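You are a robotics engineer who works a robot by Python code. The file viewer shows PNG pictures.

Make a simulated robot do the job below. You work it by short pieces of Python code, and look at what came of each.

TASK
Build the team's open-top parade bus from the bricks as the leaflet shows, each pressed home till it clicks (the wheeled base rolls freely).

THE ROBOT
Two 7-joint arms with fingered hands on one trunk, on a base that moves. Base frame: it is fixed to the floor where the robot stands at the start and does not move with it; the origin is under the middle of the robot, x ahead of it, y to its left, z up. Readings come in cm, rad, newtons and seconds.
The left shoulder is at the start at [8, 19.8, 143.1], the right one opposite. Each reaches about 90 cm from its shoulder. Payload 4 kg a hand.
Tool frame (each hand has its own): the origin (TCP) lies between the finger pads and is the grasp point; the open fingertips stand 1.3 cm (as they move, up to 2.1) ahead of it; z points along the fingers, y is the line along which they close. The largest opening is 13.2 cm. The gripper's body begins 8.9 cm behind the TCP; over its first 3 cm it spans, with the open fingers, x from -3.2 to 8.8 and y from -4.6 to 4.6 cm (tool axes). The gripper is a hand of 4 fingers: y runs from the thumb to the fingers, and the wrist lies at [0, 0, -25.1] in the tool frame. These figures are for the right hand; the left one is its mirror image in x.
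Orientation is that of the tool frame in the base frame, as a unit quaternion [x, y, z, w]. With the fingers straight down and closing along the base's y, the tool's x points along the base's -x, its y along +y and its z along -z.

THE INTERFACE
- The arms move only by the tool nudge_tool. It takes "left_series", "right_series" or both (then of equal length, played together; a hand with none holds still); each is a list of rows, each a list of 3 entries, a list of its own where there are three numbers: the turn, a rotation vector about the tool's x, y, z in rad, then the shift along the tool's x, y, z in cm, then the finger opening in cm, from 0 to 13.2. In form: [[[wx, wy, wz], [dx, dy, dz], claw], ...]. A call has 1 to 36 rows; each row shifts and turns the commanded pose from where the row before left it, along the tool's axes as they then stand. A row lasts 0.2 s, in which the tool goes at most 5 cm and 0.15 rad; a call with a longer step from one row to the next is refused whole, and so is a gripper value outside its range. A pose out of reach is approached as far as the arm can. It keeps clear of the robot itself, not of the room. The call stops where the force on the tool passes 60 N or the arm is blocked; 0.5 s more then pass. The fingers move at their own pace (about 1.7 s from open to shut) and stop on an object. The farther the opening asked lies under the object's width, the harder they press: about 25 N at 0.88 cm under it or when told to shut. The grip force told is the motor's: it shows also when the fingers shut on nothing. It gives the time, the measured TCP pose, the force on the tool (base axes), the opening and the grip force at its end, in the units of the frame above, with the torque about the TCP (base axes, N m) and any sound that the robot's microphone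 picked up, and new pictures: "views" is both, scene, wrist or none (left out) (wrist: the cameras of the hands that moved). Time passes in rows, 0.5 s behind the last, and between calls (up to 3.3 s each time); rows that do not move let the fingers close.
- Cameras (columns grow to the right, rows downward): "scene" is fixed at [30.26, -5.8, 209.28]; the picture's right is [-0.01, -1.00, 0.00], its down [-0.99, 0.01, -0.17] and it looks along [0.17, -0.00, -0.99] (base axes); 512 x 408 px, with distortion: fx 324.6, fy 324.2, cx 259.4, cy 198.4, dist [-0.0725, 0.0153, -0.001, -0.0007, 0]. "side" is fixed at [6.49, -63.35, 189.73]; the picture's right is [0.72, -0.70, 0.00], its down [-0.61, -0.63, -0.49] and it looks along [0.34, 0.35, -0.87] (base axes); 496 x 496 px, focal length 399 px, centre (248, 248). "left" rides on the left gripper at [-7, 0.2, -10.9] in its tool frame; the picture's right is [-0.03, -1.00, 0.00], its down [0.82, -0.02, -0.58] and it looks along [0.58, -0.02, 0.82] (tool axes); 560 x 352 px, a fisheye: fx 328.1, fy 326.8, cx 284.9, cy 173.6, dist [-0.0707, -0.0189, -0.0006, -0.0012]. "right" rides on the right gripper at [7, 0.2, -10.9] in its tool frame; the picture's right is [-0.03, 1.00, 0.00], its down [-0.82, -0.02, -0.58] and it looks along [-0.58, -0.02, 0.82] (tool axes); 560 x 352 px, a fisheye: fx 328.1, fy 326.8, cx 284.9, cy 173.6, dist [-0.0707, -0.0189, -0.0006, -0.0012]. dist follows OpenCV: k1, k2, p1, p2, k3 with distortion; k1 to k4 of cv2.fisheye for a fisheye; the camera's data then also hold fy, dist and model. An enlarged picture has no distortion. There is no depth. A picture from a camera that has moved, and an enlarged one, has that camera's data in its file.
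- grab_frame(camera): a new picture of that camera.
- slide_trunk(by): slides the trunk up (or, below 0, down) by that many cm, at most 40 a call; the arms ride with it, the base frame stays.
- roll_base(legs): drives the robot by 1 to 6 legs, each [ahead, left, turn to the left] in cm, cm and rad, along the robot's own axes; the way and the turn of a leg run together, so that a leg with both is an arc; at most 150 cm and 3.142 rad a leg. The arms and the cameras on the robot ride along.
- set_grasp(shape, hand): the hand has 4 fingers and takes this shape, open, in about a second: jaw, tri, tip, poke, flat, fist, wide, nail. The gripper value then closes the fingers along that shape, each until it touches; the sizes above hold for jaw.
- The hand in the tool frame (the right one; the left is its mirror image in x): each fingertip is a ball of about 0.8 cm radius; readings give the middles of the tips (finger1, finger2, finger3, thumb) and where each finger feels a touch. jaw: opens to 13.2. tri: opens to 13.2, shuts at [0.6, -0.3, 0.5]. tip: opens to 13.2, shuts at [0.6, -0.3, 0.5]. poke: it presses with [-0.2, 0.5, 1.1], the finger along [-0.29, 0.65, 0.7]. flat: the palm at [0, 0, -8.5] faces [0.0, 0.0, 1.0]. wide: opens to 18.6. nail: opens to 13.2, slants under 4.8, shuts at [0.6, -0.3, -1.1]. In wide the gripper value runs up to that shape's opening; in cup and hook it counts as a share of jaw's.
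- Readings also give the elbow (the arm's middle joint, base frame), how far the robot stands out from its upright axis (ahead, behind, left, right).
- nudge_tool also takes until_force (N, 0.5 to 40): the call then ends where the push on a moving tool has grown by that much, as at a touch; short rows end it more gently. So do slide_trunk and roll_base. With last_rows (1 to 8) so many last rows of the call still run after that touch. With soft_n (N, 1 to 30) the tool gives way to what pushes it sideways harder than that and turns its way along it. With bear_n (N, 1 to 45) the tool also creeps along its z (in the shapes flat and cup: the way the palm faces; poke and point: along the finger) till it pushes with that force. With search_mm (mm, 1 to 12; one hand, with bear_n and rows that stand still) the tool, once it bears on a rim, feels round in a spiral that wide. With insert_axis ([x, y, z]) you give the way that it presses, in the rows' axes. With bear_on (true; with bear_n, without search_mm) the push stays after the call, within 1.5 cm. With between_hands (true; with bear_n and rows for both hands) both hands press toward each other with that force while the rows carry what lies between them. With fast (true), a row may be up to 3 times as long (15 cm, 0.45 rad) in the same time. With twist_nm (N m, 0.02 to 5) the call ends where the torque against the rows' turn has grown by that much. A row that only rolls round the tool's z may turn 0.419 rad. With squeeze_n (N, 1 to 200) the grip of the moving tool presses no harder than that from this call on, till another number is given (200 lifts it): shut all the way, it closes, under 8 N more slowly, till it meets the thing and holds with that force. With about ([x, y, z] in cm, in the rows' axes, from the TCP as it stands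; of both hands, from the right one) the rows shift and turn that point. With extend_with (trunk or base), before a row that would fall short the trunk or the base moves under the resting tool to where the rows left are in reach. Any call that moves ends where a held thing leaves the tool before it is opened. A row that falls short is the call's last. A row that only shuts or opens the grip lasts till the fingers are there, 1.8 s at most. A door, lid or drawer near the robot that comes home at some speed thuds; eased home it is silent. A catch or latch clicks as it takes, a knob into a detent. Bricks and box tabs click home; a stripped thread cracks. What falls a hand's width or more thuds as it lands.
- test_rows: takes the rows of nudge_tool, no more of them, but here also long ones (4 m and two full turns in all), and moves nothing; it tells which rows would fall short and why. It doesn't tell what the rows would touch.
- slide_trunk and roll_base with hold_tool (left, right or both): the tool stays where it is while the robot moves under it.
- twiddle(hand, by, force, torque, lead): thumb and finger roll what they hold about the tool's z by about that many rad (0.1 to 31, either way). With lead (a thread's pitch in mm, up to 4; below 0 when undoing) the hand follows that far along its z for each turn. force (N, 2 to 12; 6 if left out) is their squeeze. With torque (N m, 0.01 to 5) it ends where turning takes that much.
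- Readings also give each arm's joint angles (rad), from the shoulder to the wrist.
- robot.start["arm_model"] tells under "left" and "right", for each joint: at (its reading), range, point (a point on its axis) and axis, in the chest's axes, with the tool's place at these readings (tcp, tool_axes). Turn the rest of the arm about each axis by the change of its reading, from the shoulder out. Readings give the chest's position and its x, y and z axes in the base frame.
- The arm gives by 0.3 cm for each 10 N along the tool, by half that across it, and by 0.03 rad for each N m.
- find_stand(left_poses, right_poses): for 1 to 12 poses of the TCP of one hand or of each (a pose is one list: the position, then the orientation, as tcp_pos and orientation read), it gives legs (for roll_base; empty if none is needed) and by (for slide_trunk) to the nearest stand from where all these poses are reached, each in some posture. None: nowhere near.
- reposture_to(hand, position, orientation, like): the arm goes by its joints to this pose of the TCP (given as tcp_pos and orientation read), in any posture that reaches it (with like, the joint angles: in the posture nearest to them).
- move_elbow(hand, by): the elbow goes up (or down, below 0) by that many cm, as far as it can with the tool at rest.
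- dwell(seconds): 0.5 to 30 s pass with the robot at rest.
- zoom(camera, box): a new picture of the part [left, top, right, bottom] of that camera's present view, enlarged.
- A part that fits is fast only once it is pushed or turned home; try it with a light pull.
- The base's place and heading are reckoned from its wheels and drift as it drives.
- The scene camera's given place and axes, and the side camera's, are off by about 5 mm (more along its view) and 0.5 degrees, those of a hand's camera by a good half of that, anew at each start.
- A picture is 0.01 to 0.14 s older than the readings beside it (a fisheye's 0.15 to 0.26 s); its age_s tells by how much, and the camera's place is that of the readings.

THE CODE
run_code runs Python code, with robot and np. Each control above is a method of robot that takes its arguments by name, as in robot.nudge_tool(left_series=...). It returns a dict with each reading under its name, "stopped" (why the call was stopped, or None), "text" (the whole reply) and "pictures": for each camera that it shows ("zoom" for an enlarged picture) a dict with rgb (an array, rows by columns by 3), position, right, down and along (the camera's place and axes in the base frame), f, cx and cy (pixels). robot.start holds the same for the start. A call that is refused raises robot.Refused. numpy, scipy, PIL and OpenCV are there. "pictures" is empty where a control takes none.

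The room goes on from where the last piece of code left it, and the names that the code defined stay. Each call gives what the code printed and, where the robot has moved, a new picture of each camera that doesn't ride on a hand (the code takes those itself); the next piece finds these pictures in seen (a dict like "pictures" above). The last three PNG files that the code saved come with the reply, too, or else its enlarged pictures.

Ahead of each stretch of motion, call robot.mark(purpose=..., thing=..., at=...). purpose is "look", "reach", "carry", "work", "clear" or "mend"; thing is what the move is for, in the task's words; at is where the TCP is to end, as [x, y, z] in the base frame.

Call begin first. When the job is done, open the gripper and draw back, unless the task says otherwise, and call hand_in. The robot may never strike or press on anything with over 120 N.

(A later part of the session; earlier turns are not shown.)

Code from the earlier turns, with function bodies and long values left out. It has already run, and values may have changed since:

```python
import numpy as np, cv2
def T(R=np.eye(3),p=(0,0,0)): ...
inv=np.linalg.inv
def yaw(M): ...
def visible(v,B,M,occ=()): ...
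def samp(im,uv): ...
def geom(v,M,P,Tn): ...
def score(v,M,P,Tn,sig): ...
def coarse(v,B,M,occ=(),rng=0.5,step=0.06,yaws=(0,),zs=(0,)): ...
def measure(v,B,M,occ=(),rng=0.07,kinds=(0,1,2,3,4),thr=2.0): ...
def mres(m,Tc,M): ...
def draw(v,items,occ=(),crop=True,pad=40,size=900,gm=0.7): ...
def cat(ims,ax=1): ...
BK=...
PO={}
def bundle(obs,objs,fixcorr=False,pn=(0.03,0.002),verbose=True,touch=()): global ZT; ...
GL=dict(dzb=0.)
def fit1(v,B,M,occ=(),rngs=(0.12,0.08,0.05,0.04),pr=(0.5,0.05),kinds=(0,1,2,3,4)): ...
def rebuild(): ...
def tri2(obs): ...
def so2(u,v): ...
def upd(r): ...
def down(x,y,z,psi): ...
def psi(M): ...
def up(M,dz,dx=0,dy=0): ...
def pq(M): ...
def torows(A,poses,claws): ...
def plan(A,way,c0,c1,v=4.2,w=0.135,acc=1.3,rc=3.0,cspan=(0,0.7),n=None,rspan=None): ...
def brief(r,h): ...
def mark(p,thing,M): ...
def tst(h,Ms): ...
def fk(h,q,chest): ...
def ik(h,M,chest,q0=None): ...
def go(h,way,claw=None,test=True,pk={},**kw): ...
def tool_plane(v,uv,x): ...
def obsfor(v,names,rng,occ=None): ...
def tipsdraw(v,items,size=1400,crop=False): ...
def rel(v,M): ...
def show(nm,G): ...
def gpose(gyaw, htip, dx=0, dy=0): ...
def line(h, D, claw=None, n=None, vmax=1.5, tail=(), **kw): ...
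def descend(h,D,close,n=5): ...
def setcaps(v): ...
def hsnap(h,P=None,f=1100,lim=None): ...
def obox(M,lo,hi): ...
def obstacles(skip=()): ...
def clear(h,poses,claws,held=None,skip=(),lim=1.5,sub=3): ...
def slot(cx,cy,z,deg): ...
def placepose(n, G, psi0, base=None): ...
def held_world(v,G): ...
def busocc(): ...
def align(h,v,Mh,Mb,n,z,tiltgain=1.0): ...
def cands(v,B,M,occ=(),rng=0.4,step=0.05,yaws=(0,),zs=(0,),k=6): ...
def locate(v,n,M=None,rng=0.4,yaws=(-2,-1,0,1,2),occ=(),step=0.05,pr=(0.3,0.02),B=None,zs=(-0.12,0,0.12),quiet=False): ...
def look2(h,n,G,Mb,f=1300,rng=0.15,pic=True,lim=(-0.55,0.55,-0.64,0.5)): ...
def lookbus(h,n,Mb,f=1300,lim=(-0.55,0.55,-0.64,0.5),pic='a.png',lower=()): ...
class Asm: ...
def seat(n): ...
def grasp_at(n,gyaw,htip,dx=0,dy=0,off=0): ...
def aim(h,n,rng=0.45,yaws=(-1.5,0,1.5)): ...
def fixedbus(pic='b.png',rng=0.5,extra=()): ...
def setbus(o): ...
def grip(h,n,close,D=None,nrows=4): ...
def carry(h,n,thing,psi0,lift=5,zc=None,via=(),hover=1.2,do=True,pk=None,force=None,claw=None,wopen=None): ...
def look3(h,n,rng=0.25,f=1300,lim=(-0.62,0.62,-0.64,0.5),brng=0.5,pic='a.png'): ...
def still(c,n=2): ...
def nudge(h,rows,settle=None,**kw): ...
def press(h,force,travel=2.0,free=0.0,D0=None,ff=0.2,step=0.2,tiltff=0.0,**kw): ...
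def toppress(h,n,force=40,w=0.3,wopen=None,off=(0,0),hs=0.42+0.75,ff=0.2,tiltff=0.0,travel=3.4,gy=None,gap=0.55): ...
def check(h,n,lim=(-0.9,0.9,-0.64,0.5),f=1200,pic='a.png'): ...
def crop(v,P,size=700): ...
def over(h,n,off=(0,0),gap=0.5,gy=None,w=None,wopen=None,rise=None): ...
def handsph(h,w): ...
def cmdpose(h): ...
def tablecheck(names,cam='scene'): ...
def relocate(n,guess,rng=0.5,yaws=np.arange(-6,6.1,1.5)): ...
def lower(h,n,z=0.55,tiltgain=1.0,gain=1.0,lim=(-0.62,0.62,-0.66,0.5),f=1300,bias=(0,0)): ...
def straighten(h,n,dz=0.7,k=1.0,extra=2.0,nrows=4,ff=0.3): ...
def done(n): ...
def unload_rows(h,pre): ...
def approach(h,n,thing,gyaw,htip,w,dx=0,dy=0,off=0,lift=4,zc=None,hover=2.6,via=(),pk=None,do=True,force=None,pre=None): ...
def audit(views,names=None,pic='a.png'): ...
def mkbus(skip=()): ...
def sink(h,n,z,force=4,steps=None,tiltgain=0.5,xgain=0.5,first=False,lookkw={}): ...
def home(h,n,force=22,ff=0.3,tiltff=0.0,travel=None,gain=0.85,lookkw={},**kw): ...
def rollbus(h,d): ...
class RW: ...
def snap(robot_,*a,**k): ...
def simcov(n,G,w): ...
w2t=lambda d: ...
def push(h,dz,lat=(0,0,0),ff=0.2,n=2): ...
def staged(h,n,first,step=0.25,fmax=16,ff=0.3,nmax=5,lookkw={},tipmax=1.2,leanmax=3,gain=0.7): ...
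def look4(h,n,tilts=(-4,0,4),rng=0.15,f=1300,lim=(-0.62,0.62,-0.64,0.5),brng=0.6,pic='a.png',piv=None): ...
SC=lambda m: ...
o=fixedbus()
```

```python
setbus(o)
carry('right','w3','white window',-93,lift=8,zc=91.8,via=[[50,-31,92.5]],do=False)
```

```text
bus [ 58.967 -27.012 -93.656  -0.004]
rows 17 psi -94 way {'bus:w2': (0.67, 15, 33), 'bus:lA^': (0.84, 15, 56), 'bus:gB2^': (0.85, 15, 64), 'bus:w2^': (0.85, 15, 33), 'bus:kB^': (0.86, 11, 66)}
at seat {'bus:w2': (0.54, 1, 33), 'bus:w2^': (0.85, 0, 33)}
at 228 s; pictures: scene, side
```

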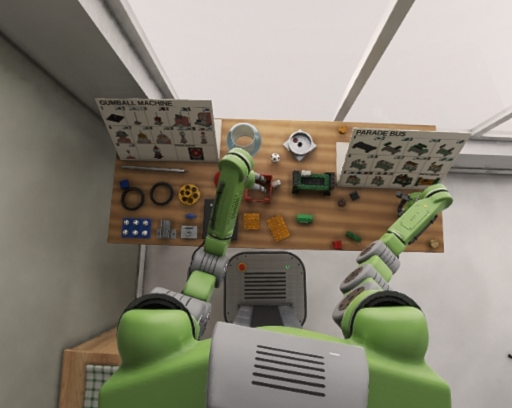

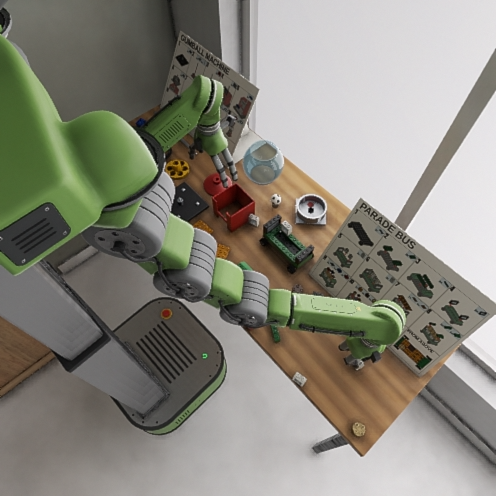

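```python
_=carry('right','w3','white window',-93,lift=8,zc=92.2,via=[[50,-30.5,92.8]],hover=1.1)
```

```text
rows 17 psi -94 way {'bus:w2': (0.62, 15, 33), 'bus:lA^': (0.75, 15, 56), 'bus:gB2^': (0.76, 15, 64), 'bus:w2^': (0.82, 15, 33)}
at seat {'bus:w2': (0.54, 1, 33), 'bus:w2^': (0.82, 0, 33)}
t 234.7 right [ 61.27 -28.44  87.99] psi -93.57 tilt [-0.33 -0.15] F [-1.0, -0.1, 0.3] Tq [0.0, 0.01, 0.02] w 1.24 g 21.5  
    left_mean force: [0.06, 0.01, -0.28] | right_mean force: [0.12, 0.22, -0.06] | right_touch: [-, [-1.78, 0.84, 0.4], [-1.8, -0.71, 0.41], -] | right joints allow a turn about the tool's z of: [0.524, -5.585]
[[1.81, 0.42, 0.08], [-1.78, 1.3, 0.34], [-1.82, -1.18, 0.4], [1.81, -0.59, 0.24]]
w3 at [ 61.183 -30.598  83.842] yaw -93.62 moved [-0.025 -0.033 -0.031] inl 0.75 of 130 rms 0.007
bus at [ 58.958 -27.061  77.737] yaw -93.28 moved [-0.009 -0.049 -0.007] inl 0.71 of 799 rms 0.009
held [-1.842  0.017  4.225] yaw -0.07 tilt [-1.12  0.08]
>>> in slot frame [0.208 0.042 0.975] [-0.93 -0.   -0.34]  bus tilt [ 0.17 -0.04]
at 239 s; pictures: scene, side, a.png
```

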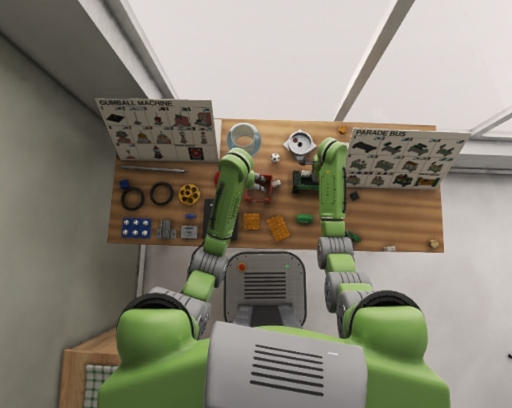

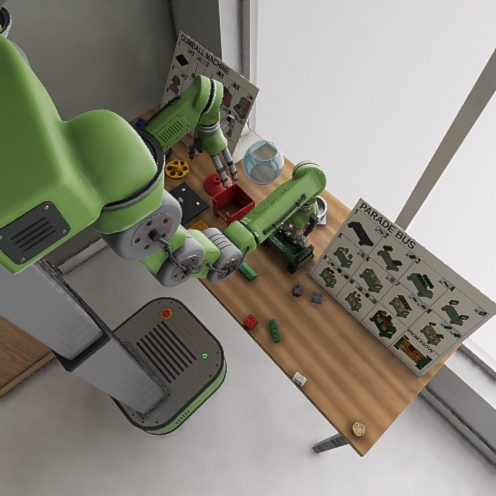

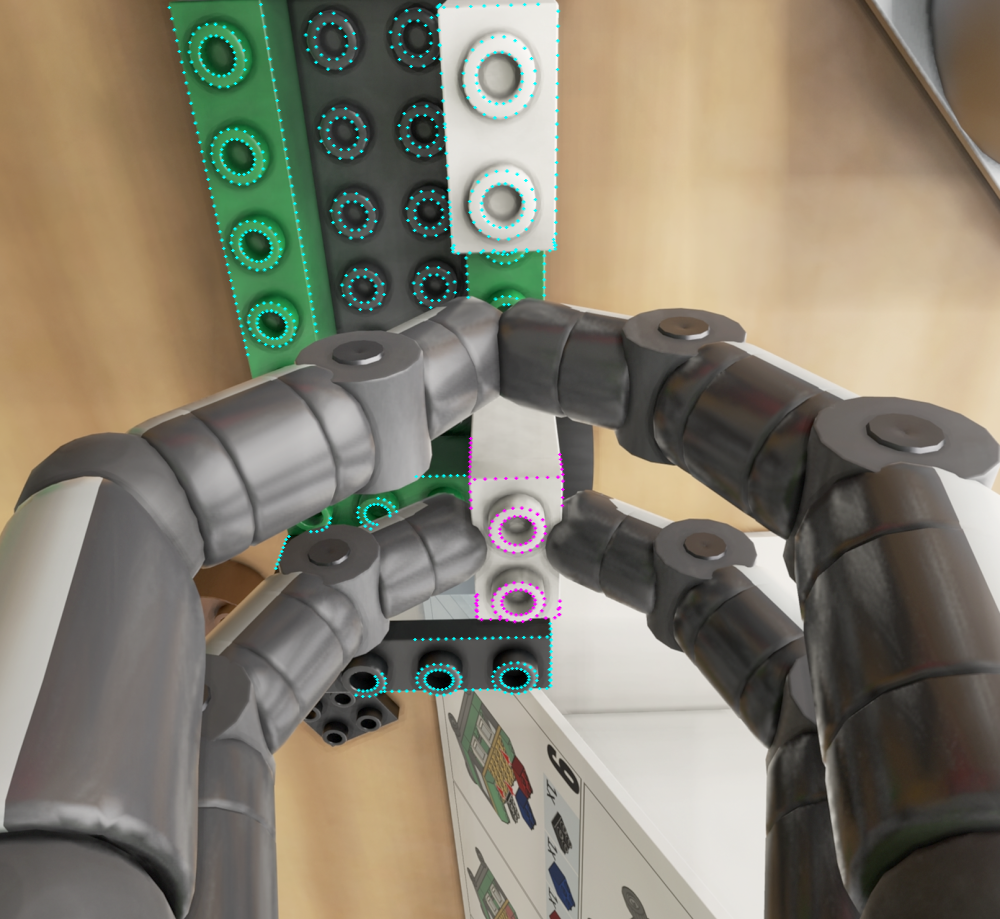

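```python
_=lower('right','w3',z=0.55,gain=0.85,tiltgain=0.5)
```

```text
move [ 0.176 -0.083  0.425 -0.008  0.    -0.005]
t 241.9 right [ 61.17 -28.48  87.66] psi -93.57 tilt [-0.81 -0.14] F [0.4, -0.6, 0.0] Tq [-0.02, 0.0, -0.03] w 1.24 g 22.1  
    left_mean force: [0.41, -0.2, 0.18] | right_mean force: [-0.01, 0.16, 0.12] | right_touch: [-, [-1.82, 0.7, 0.49], [-1.83, -0.75, 0.46], -] | right joints allow a turn about the tool's z of: [0.524, -5.585]
w3 at [ 61.024 -30.326  83.411] yaw -93.82 moved [-0.004  0.012  0.009] inl 0.76 of 130 rms 0.007
bus at [ 58.913 -26.91   77.757] yaw -93.40 moved [-0.054  0.102  0.013] inl 0.68 of 954 rms 0.009
held [-1.83   0.013  4.216] yaw -0.18 tilt [-1.17  0.16]
>>> in slot frame [ 0.08  -0.079  0.533] [-0.59  0.04 -0.42]  bus tilt [0.11 0.06]
at 246 s; pictures: scene, side, a.png
```

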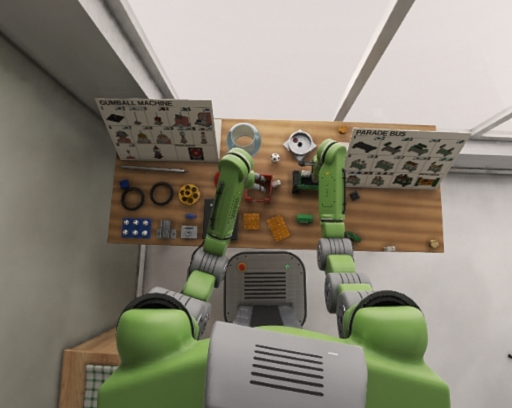

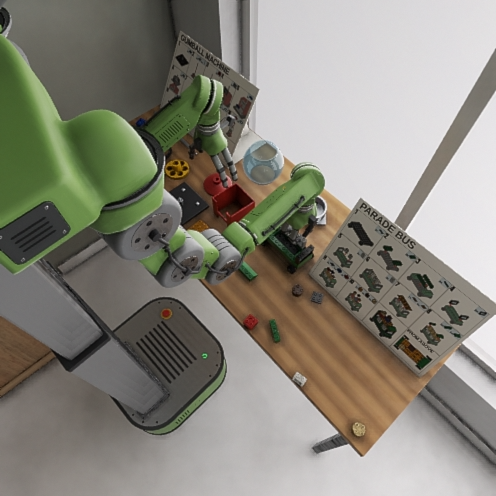

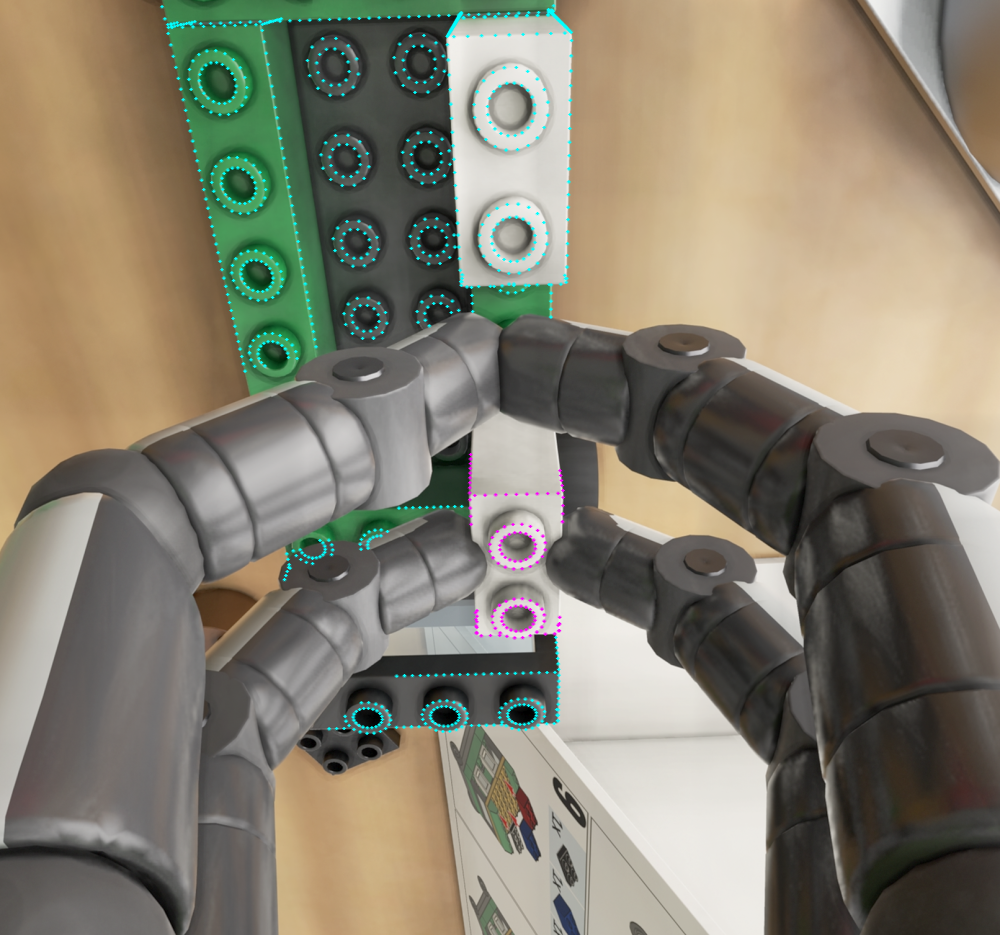

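```python
staged('right','w3',GL['E'][2]+0.42,step=0.2,fmax=9,nmax=1,ff=0.15,gain=0.8)
```

```text
t 247.9 right [ 61.22 -28.35  86.98] psi -93.73 tilt [-0.9  -0.21] F [0.3, 0.0, 6.2] Tq [-0.13, -0.01, 0.05] w 1.24 g 22.0  
    left_mean force: [-0.11, -0.48, -0.02] | right_mean force: [-0.29, 0.14, 7.15] | right_touch: [-, [-1.77, 0.83, 0.46], [-1.78, -0.77, 0.37], -] | right joints allow a turn about the tool's z of: [0.524, -5.585] | heard: click
w3 at [ 60.95  -30.24   82.872] yaw -93.86 moved [-0.024 -0.006  0.089] inl 0.76 of 132 rms 0.007
bus at [ 58.82  -26.858  77.778] yaw -93.40 moved [-0.147  0.154  0.034] inl 0.68 of 899 rms 0.009
held [-1.838 -0.01   4.127] yaw -0.19 tilt [-1.33  0.1 ]
>>> in slot frame [ 0.048 -0.053 -0.033] [-0.61 -0.21 -0.47]  bus tilt [0.23 0.03]
CLICK
at 252 s; pictures: scene, side, a.png
```

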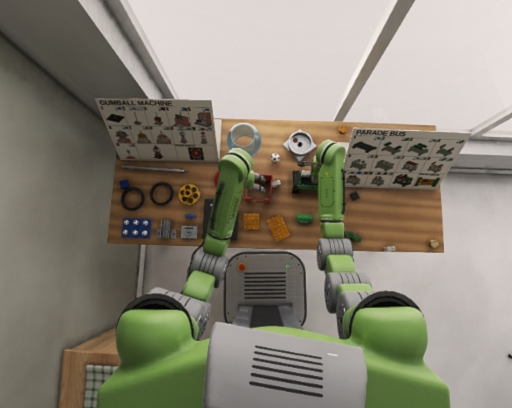

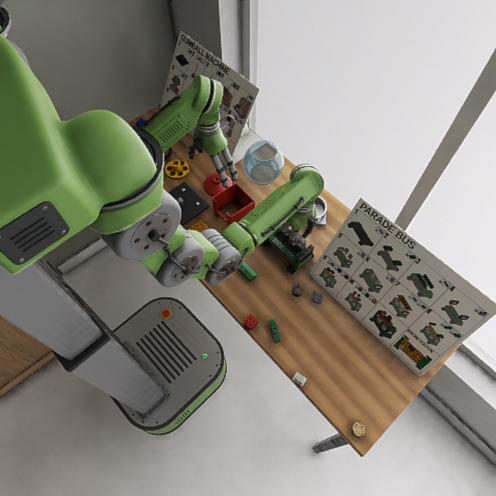

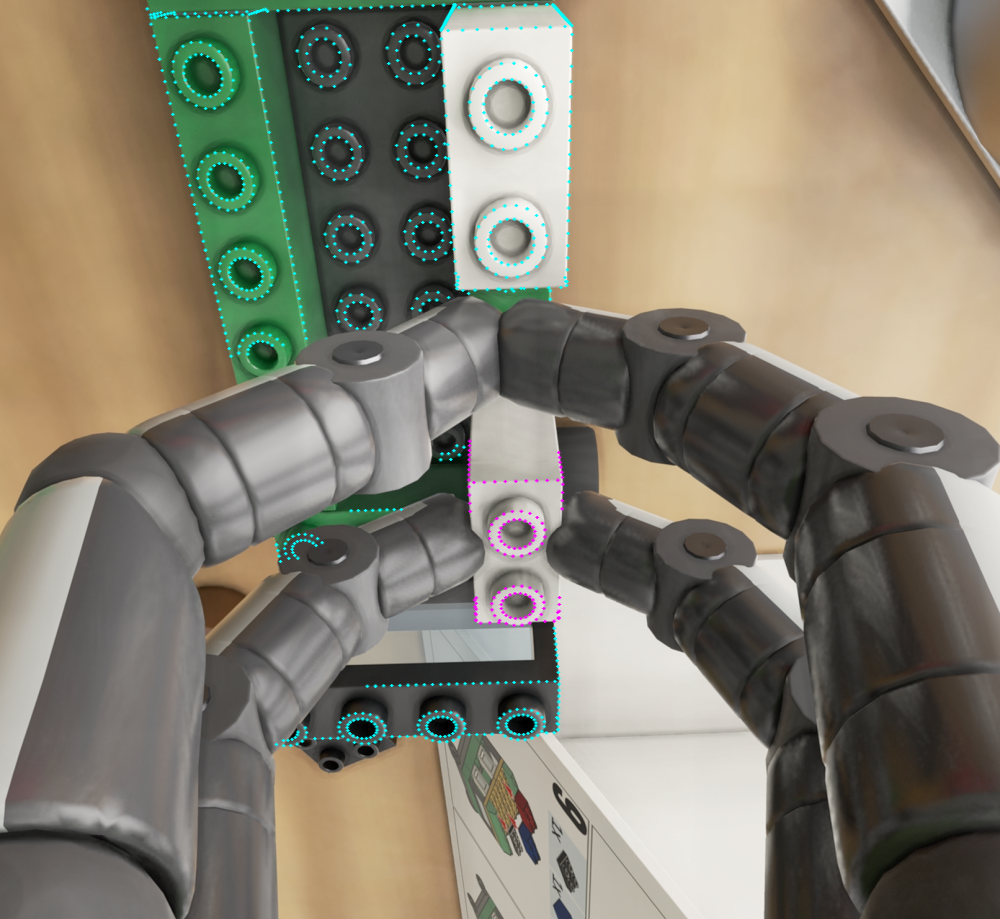

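```python
done('w3')
D=approach('right','w4','white window',0,3.8,2.8,off=+1.8,pre=2.8,lift=5,zc=89,via=[[50,-35,92]])
```

```text
rows 16 psi -82 way {'bus:w3': (0.53, 0, 0), 'bus:w3^': (0.84, 0, 0), 'bus:w2': (0.95, 0, 22)}
at grasp {}
t 255.3 right [ 61.18 -28.4   86.99] psi -93.57 tilt [-0.73 -0.06] F [-0.2, -0.3, -0.2] Tq [0.0, -0.01, -0.01] w 2.87 g 0.0  
    right joints allow a turn about the tool's z of: [0.524, -5.585]
t 259.0 right [ 31.55 -55.64  84.55] psi -81.40 tilt [ 0.01 -0.16] F [0.6, -0.2, 0.3] Tq [0.01, 0.01, 0.02] w 2.87 g 0.0  
    left_mean force: [0.45, -0.32, 0.41] | right_mean force: [0.28, -0.07, -0.28] | right joints allow a turn about the tool's z of: [1.745, -4.189]
w4 at [ 31.63  -57.126  77.818] yaw -81.84 moved [-0.027  0.155  0.074] inl 0.74 of 202 rms 0.007
brick [-1.391  0.005  6.852] yaw -0.42 tilt [0.06 0.04]
to go [ 0.406  0.013  2.551 -0.001  0.001  0.007]
at 259 s; pictures: scene, side, a.png
```

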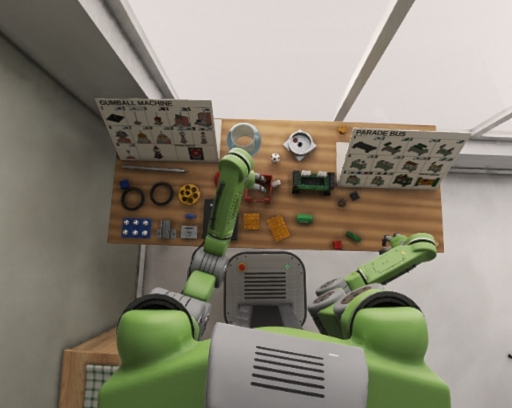

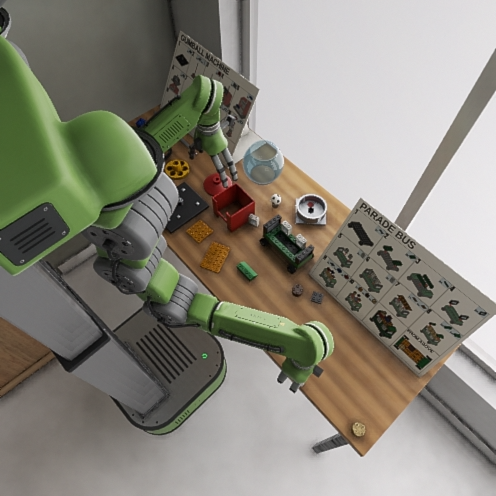

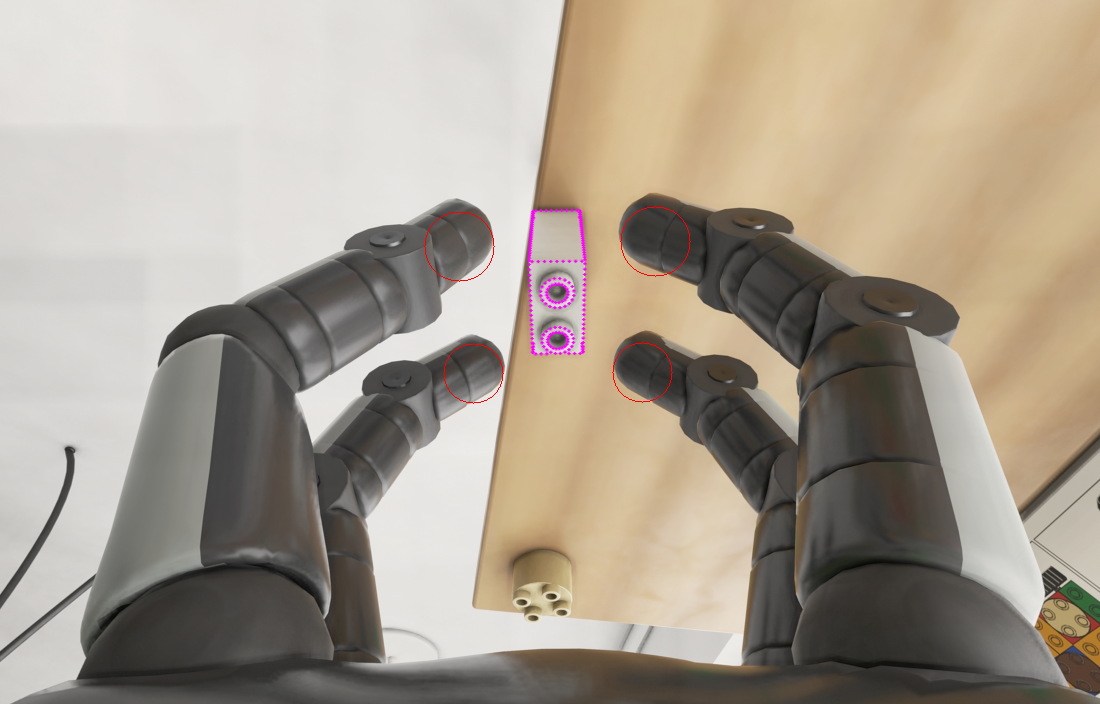

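```python
v=grip('right','w4',0.5)
o=fixedbus(); setbus(o)
_=carry('right','w4','white window',-93,lift=8,zc=91.8,via=[[48,-31,92]],hover=1.1,do=False)
```

```text
t 262.4 right [ 31.56 -55.25  82.02] psi -81.81 tilt [ 0.1  -0.24] F [-0.2, -0.7, 0.2] Tq [-0.01, 0.01, 0.03] w 0.8 g 9.5  
    left_mean force: [-0.2, -0.1, -0.02] | right_mean force: [0.0, 0.01, -0.06] | right_touch: [-, [-1.77, 0.85, 0.52], [-1.75, -0.85, 0.53], -] | right joints allow a turn about the tool's z of: [1.745, -4.363]
[[1.81, 0.39, 0.34], [-1.84, 1.33, 0.57], [-1.87, -1.36, 0.45], [1.83, -0.73, 0.31]]
w4 at [ 31.574 -57.149  77.835] yaw -81.85 moved [-0.004  0.053  0.111] inl 0.79 of 135 rms 0.007
held [-1.747  0.003  4.189] yaw 0.06 tilt [0.09 0.76]
bus at [ 58.954 -27.029  77.758] yaw -93.58 moved [ 0.134 -0.171  0.014] inl 0.71 of 2865 rms 0.021
bus at [ 58.943 -27.025  77.777] yaw -93.59 moved [ 0.123 -0.167  0.034] inl 0.70 of 2680 rms 0.018
bus [ 58.95  -27.026 -93.661   0.017]
rows 16 psi -94 way {'bus:lB^': (0.75, 14, 60), 'bus:gB2^': (0.76, 14, 66)}
at seat {'bus:w3^': (0.54, 1, 14), 'bus:w3': (0.6, 1, 14), 'bus:w2': (0.99, 1, 36)}
at 262 s; pictures: scene, side, a.png, b.png
```

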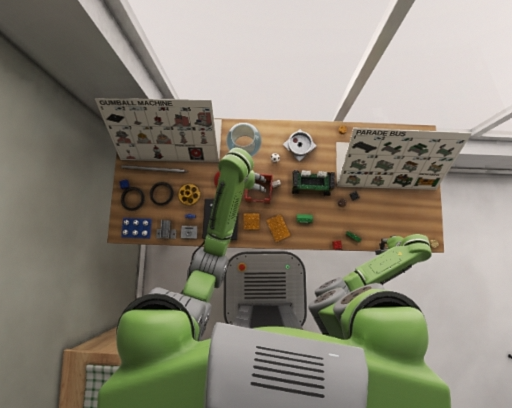

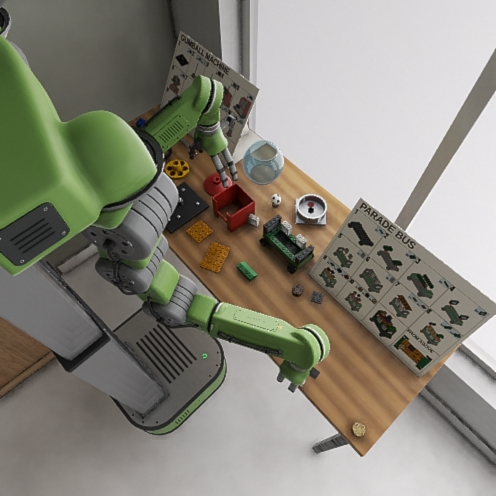

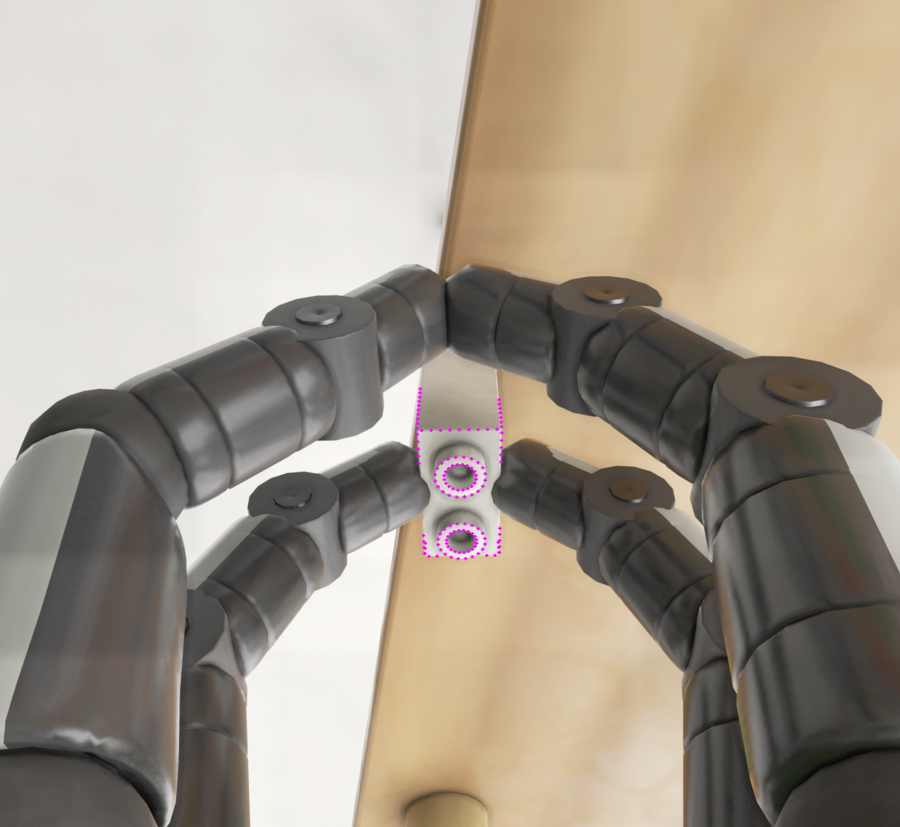

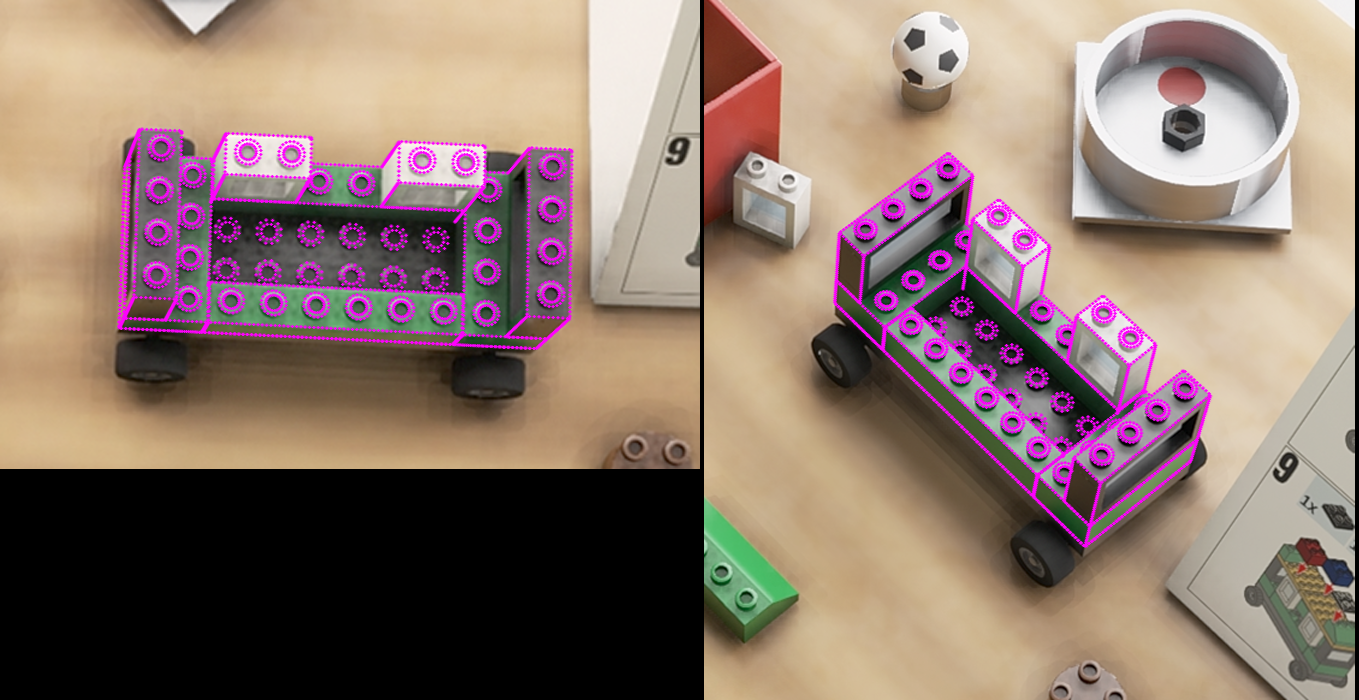

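```python
_=carry('right','w4','white window',-93,lift=8,zc=91.8,via=[[48,-31,92]],hover=1.1)
```

```text
rows 16 psi -94 way {'bus:lB^': (0.75, 14, 60), 'bus:gB2^': (0.76, 14, 66)}
at seat {'bus:w3^': (0.54, 1, 14), 'bus:w3': (0.6, 1, 14), 'bus:w2': (0.99, 1, 36)}
t 266.2 right [ 56.47 -28.28  88.17] psi -93.81 tilt [ 0.23 -0.41] F [1.2, -0.4, 0.2] Tq [0.01, 0.01, 0.02] w 0.81 g 9.2  
    left_mean force: [0.18, 0.05, -0.42] | right_mean force: [0.5, -0.49, -0.06] | right_touch: [-, [-1.84, 0.8, 0.46], [-1.75, -0.79, 0.48], -] | right joints allow a turn about the tool's z of: [0.524, -5.585]
[[1.81, 0.39, 0.34], [-1.84, 1.33, 0.57], [-1.87, -1.36, 0.45], [1.77, -0.72, 0.35]]
w4 at [ 56.256 -30.028  84.03 ] yaw -93.84 moved [ 0.01  -0.018 -0.028] inl 0.78 of 134 rms 0.007
bus at [ 58.992 -26.78   77.712] yaw -93.37 moved [ 0.042  0.246 -0.031] inl 0.67 of 853 rms 0.010
held [-1.764  0.014  4.217] yaw 0.02 tilt [0.01 0.69]
>>> in slot frame [ 0.199 -0.096  1.217] [-0.52  0.34 -0.47]  bus tilt [0.4  0.04]
at 266 s; pictures: scene, side, a.png
```

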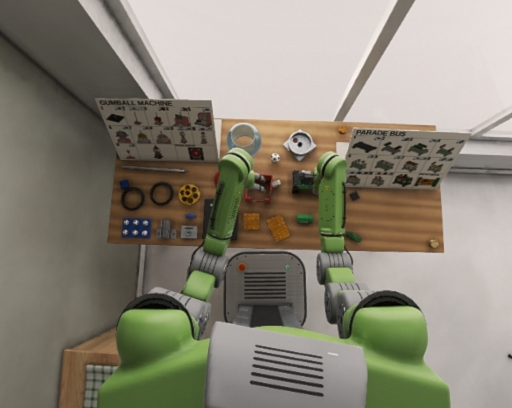

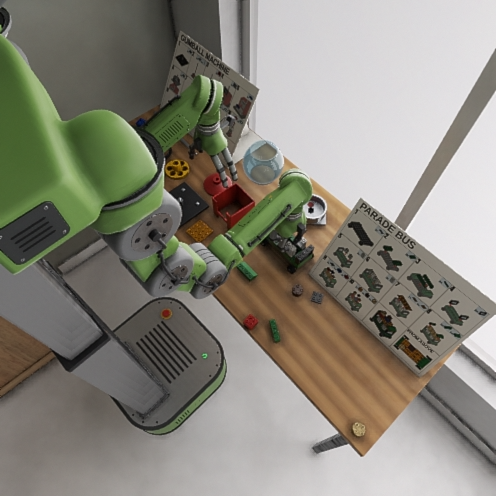

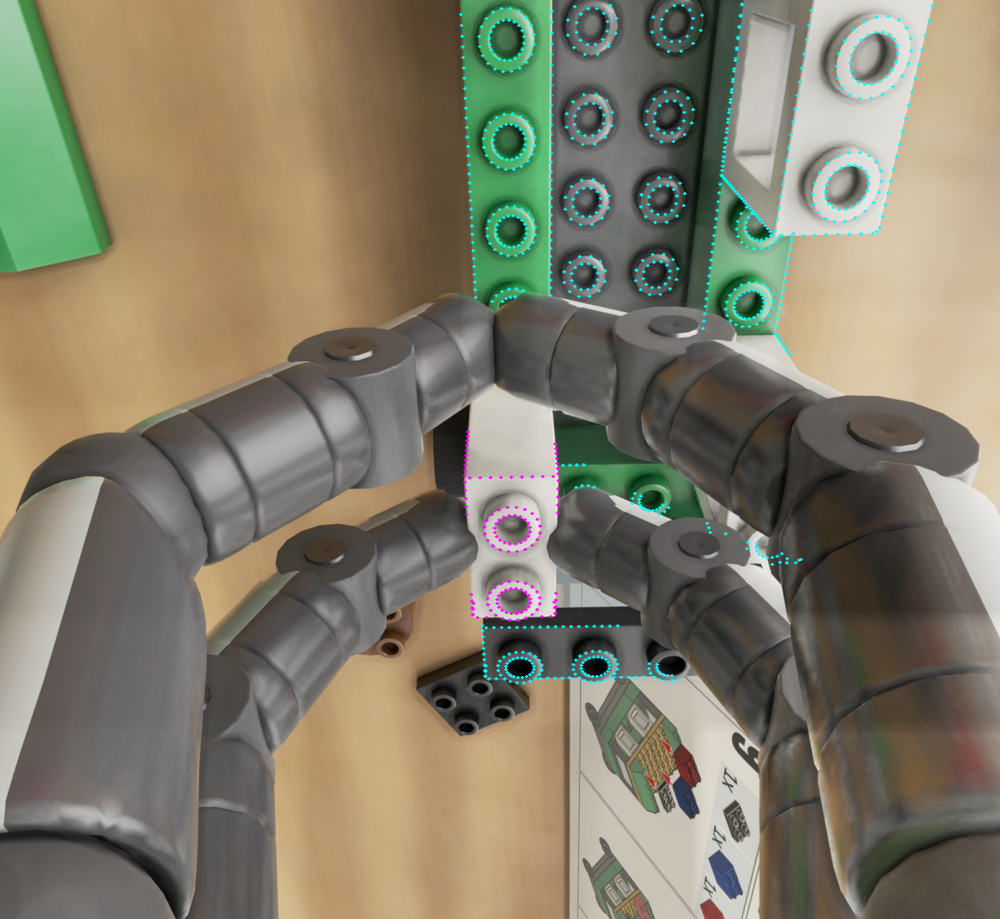

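```python
_=lower('right','w4',z=0.55,gain=0.9,tiltgain=0.5,bias=(0.02,-0.02))
```

```text
move [ 0.179  0.04   0.671 -0.005 -0.003 -0.007]
t 267.3 right [ 56.44 -28.11  87.87] psi -93.24 tilt [-0.26 -0.72] F [0.7, 0.0, -1.1] Tq [0.0, 0.02, 0.0] w 0.81 g 9.1  
    left_mean force: [-0.18, -0.25, 0.13] | right_mean force: [-0.49, 0.08, 0.33] | right_touch: [-, [-1.8, 0.85, 0.52], [-1.8, -0.8, 0.43], -] | right joints allow a turn about the tool's z of: [0.524, -5.585]
w4 at [ 56.26  -30.014  83.577] yaw -93.31 moved [0.001 0.008 0.006] inl 0.78 of 134 rms 0.007
bus at [ 58.903 -26.87   77.77 ] yaw -93.35 moved [-0.047  0.156  0.026] inl 0.66 of 958 rms 0.010
held [-1.756  0.015  4.211] yaw 0.03 tilt [0.02 0.74]
>>> in slot frame [ 0.095 -0.014  0.703] [ 0.02 -0.09  0.04]  bus tilt [ 0.4  -0.02]
at 267 s; pictures: scene, side, a.png
```

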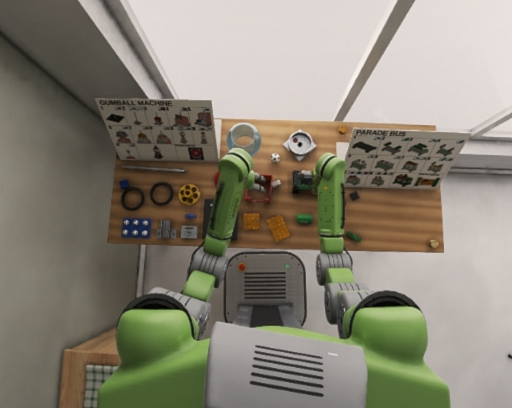

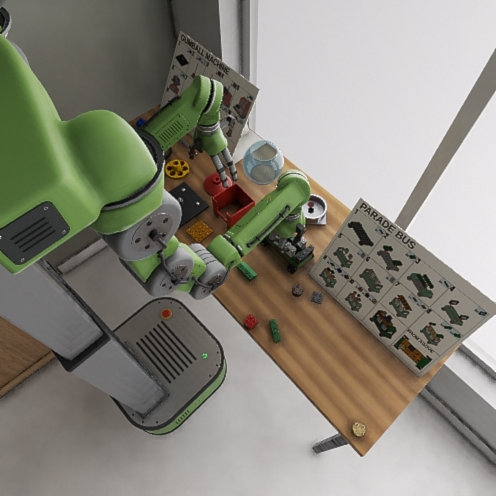

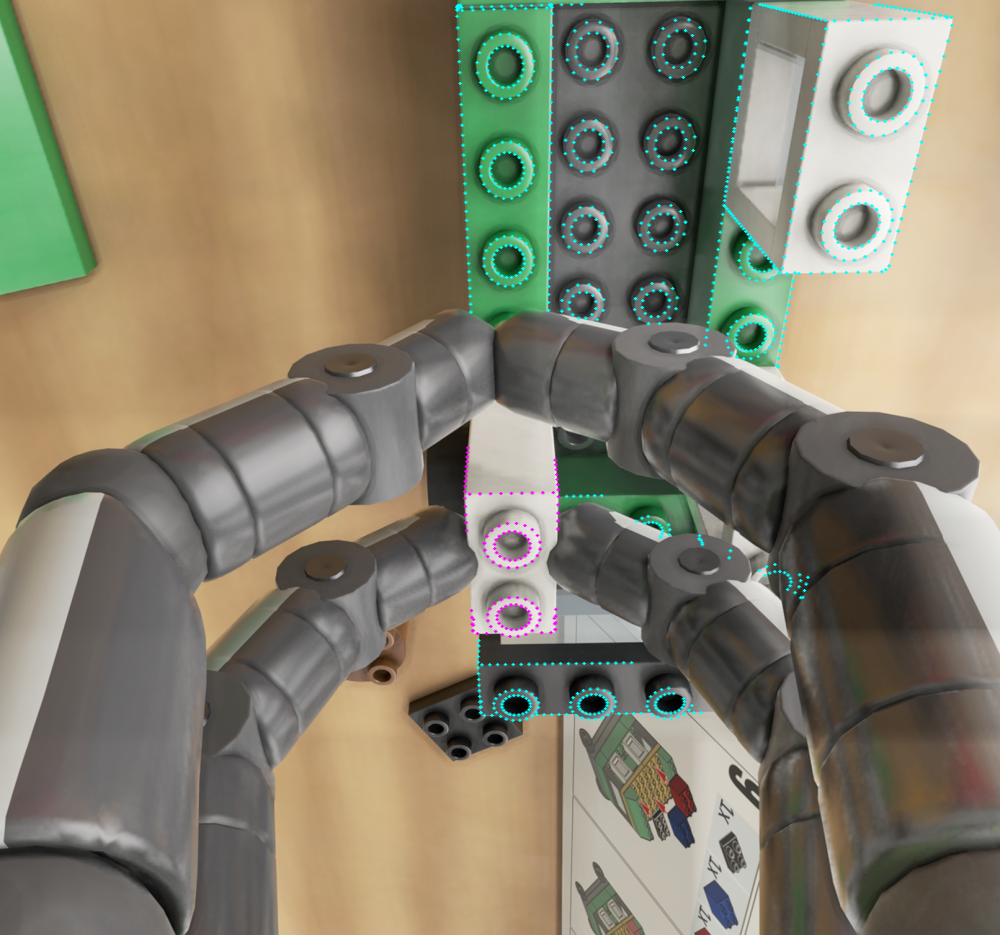

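```python
staged('right','w4',GL['E'][2]+0.42,step=0.2,fmax=9,nmax=1,ff=0.15,gain=0.7)
```

```text
t 269.4 right [ 56.39 -28.17  86.83] psi -93.41 tilt [-0.6  -1.04] F [-0.7, -0.1, 6.2] Tq [-0.15, 0.03, -0.01] w 0.82 g 8.6  
    left_mean force: [-0.02, -0.04, -0.11] | right_mean force: [-0.35, -0.14, 6.96] | right_touch: [-, [-1.82, 0.77, 0.5], [-1.77, -0.82, 0.44], -] | right joints allow a turn about the tool's z of: [0.524, -5.585] | heard: click
w4 at [ 56.136 -29.884  82.924] yaw -93.48 moved [-0.031  0.022  0.147] inl 0.79 of 139 rms 0.007
bus at [ 58.796 -26.846  77.803] yaw -93.37 moved [-0.154  0.18   0.059] inl 0.66 of 863 rms 0.010
held [-1.738 -0.016  4.064] yaw -0.11 tilt [-0.43  1.15]
>>> in slot frame [-0.016 -0.04   0.023] [-0.2   0.19 -0.11]  bus tilt [0.42 0.05]
CLICK
at 269 s; pictures: scene, side, a.png
```

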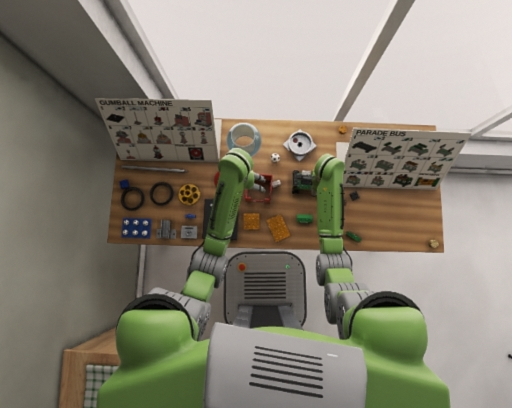

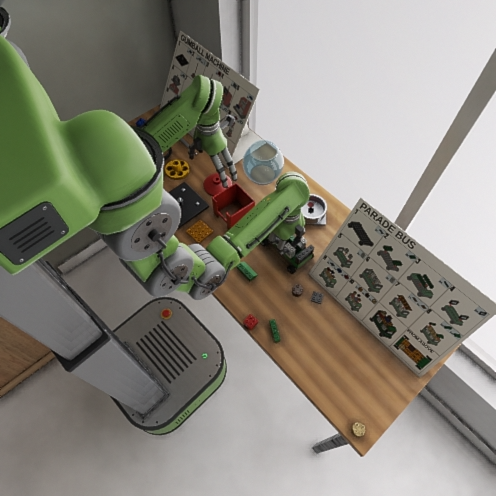

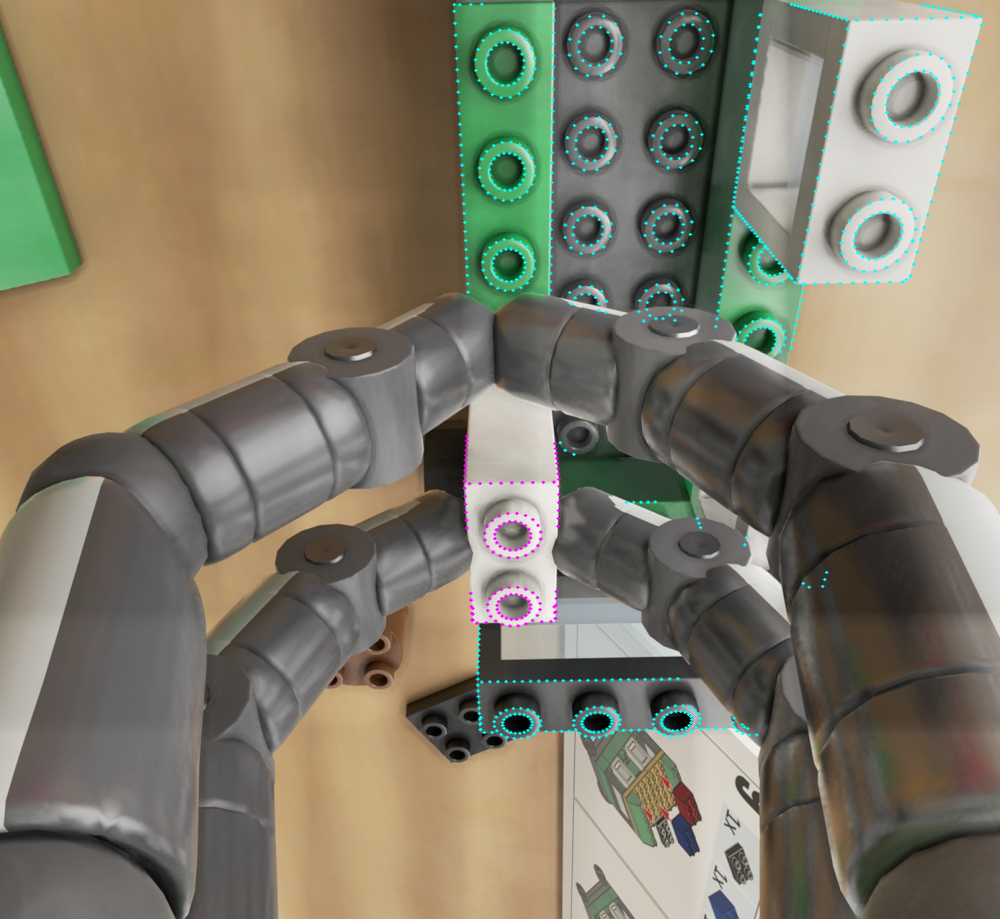

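```python
done('w4')
relocate('w1',PO['w1'],rng=0.3,yaws=(-1.5,0,1.5))
O=obstacles(())
print({k:(np.round(inv(v[0])[:3,3],2).tolist(),np.round(v[1],2).tolist(),round(yaw(inv(v[0])),1)) for k,v in O.items() if not k.startswith('bus') and k not in BK})
for dy in (0,-5,-10):
  for dx in (0,0.2,0.35):
    for w in (2.5,2.8):
        G=gpose(dy,3.8,dx,0)@T(p=[-1.8,0,0]); Mg=PO['w1']@G
        print(dy,dx,w,round(psi(Mg)),clear('right',[up(Mg,6),up(Mg,3),Mg],[w]*3,skip=('w1',),lim=1.0))
for c in('scene','side'):
    pass
z=robot.zoom(camera='scene',box=[240,165,300,213])
```

```text
w1 at [ 58.754 -12.455  77.73 ] yaw -73.77 moved [ 0.161 -0.028 -0.013] inl 0.67 of 238 rms 0.021
w1 at [ 58.652 -12.261  77.729] yaw -73.18 moved [-0.102  0.194 -0.014] inl 0.16 of 237 rms 0.022
w1 [ 58.721 -12.438 -73.397]
{'leaflet': ([64.59, -59.07, 90.85], [21.0, 15.15, 0.3], np.float64(-92.5)), 'leaf foot': ([66.46, -59.14, 77.99], [9.55, 21.0, 0.25], np.float64(-2.4)), 'housing': ([56.12, -5.09, 82.39], [5.15, 5.15, 4.65], np.float64(-6.0)), 'hopper': ([75.3, -23.0, 80.14], [5.0, 5.0, 2.4], np.float64(42.0)), 'ball': ([69.3, -12.1, 80.39], [1.8, 1.8, 2.65], np.float64(0.0)), 'globe': ([76.0, 0.5, 84.24], [7.0, 7.0, 6.5], np.float64(0.0)), 'dark plate': ([44.0, 10.0, 78.39], [8.5, 7.3, 0.65], np.float64(-2.0)), 'w1^': ([58.72, -12.44, 79.87], [1.27, 0.47, 2.13], np.float64(-73.4)), 'p44^': ([43.61, -2.27, 78.27], [2.87, 2.87, 0.53], np.float64(-89.2)), 'p46^': ([40.84, -13.08, 78.27], [4.47, 2.87, 0.53], np.float64(22.8)), 'g14^': ([36.83, -43.19, 78.91], [2.87, 0.47, 1.17], np.float64(-121.3)), 'slope^': ([44.53, -23.81, 78.91], [2.87, 1.27, 1.17], np.float64(-92.9)), 'blk^': ([53.58, -44.83, 78.27], [1.27, 1.27, 0.53], np.float64(-64.5)), 'blue^': ([59.61, 50.66, 78.91], [1.27, 1.27, 1.17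], np.float64(-74.6)), 'red^': ([33.7, -36.51, 78.91], [1.27, 1.27, 1.17], np.float64(-84.0)), 'org^': ([82.16, -41.47, 78.91], [1.27, 1.27, 1.17], np.float64(-88.0)), 'brn^': ([50.67, -39.3, 78.91], [1.27, 1.27, 1.17], np.float64(-96.3)), 'tan^': ([33.32, -76.01, 78.91], [1.27, 1.27, 1.17], np.float64(-62.9)), 'wheels-1': ([59.17, -20.46, 79.14], [1.4, 4.9, 1.4], np.float64(-93.4)), 'wheels1': ([58.42, -33.24, 79.14], [1.4, 4.9, 1.4], np.float64(-93.4))}
0 0 2.5 -73 {'other': (-1.24, 0, 0), 'housing': (0.22, 1, 34), 'bus:kA': (0.65, 2, 5), 'bus:gA': (0.81, 2, 3)}
0 0 2.8 -73 {'other': (-1.24, 0, 0), 'housing': (0.26, 1, 34), 'bus:kA': (0.65, 1, 4), 'bus:gA': (0.76, 2, 3)}
0 0.2 2.5 -73 {'other': (-1.16, 0, 0), 'housing': (0.42, 1, 34), 'bus:kA': (0.45, 2, 5), 'bus:gA': (0.62, 2, 3), 'bus:kA^': (0.85, 2, 4), 'bus:gA^': (0.9, 2, 4)}
0 0.2 2.8 -73 {'other': (-1.16, 0, 0), 'housing': (0.45, 1, 34), 'bus:kA': (0.45, 1, 4), 'bus:gA': (0.57, 2, 3), 'bus:kA^': (0.86, 2, 4), 'bus:gA^': (0.91, 2, 4)}
0 0.35 2.5 -73 {'other': (-1.09, 0, 0), 'bus:kA': (0.31, 2, 4), 'bus:gA': (0.48, 2, 3), 'housing': (0.57, 2, 34), 'bus:kA^': (0.7, 2, 4), 'bus:gA^': (0.75, 2, 4)}
0 0.35 2.8 -73 {'other': (-1.09, 0, 0), 'bus:kA': (0.3, 1, 4), 'bus:gA': (0.43, 2, 3), 'housing': (0.6, 2, 34), 'bus:kA^': (0.71, 2, 4), 'bus:gA^': (0.76, 2, 4)}
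-5 0 2.5 -78 {'other': (-0.8, 0, 0), 'housing': (0.44, 1, 34)}
-5 0 2.8 -78 {'other': (-0.8, 0, 0), 'housing': (0.46, 2, 33)}
-5 0.2 2.5 -78 {'other': (-0.74, 0, 0), 'housing': (0.64, 1, 34), 'bus:kA': (0.84, 2, 4), 'bus:gA': (0.86, 2, 3)}
-5 0.2 2.8 -78 {'other': (-0.74, 0, 0), 'housing': (0.66, 2, 33), 'bus:gA': (0.85, 2, 3), 'bus:kA': (0.85, 2, 3)}
-5 0.35 2.5 -78 {'other': (-0.68, 0, 0), 'bus:kA': (0.69, 2, 4), 'bus:gA': (0.71, 2, 3), 'housing': (0.79, 1, 34)}
-5 0.35 2.8 -78 {'other': (-0.68, 0, 0), 'bus:gA': (0.7, 2, 3), 'bus:kA': (0.7, 1, 3), 'housing': (0.8, 1, 33)}
-10 0 2.5 -83 {'other': (-0.36, 0, 0), 'housing': (0.65, 1, 33)}
-10 0 2.8 -83 {'other': (-0.36, 0, 0), 'housing': (0.65, 2, 33)}
-10 0.2 2.5 -83 {'other': (-0.3, 0, 0), 'housing': (0.85, 2, 33)}
-10 0.2 2.8 -83 {'other': (-0.3, 0, 0), 'housing': (0.85, 2, 33)}
-10 0.35 2.5 -83 {'other': (-0.24, 0, 0), 'housing': (0.99, 1, 33)}
-10 0.35 2.8 -83 {'other': (-0.24, 0, 0)}
at 269 s; pictures: b.png
```

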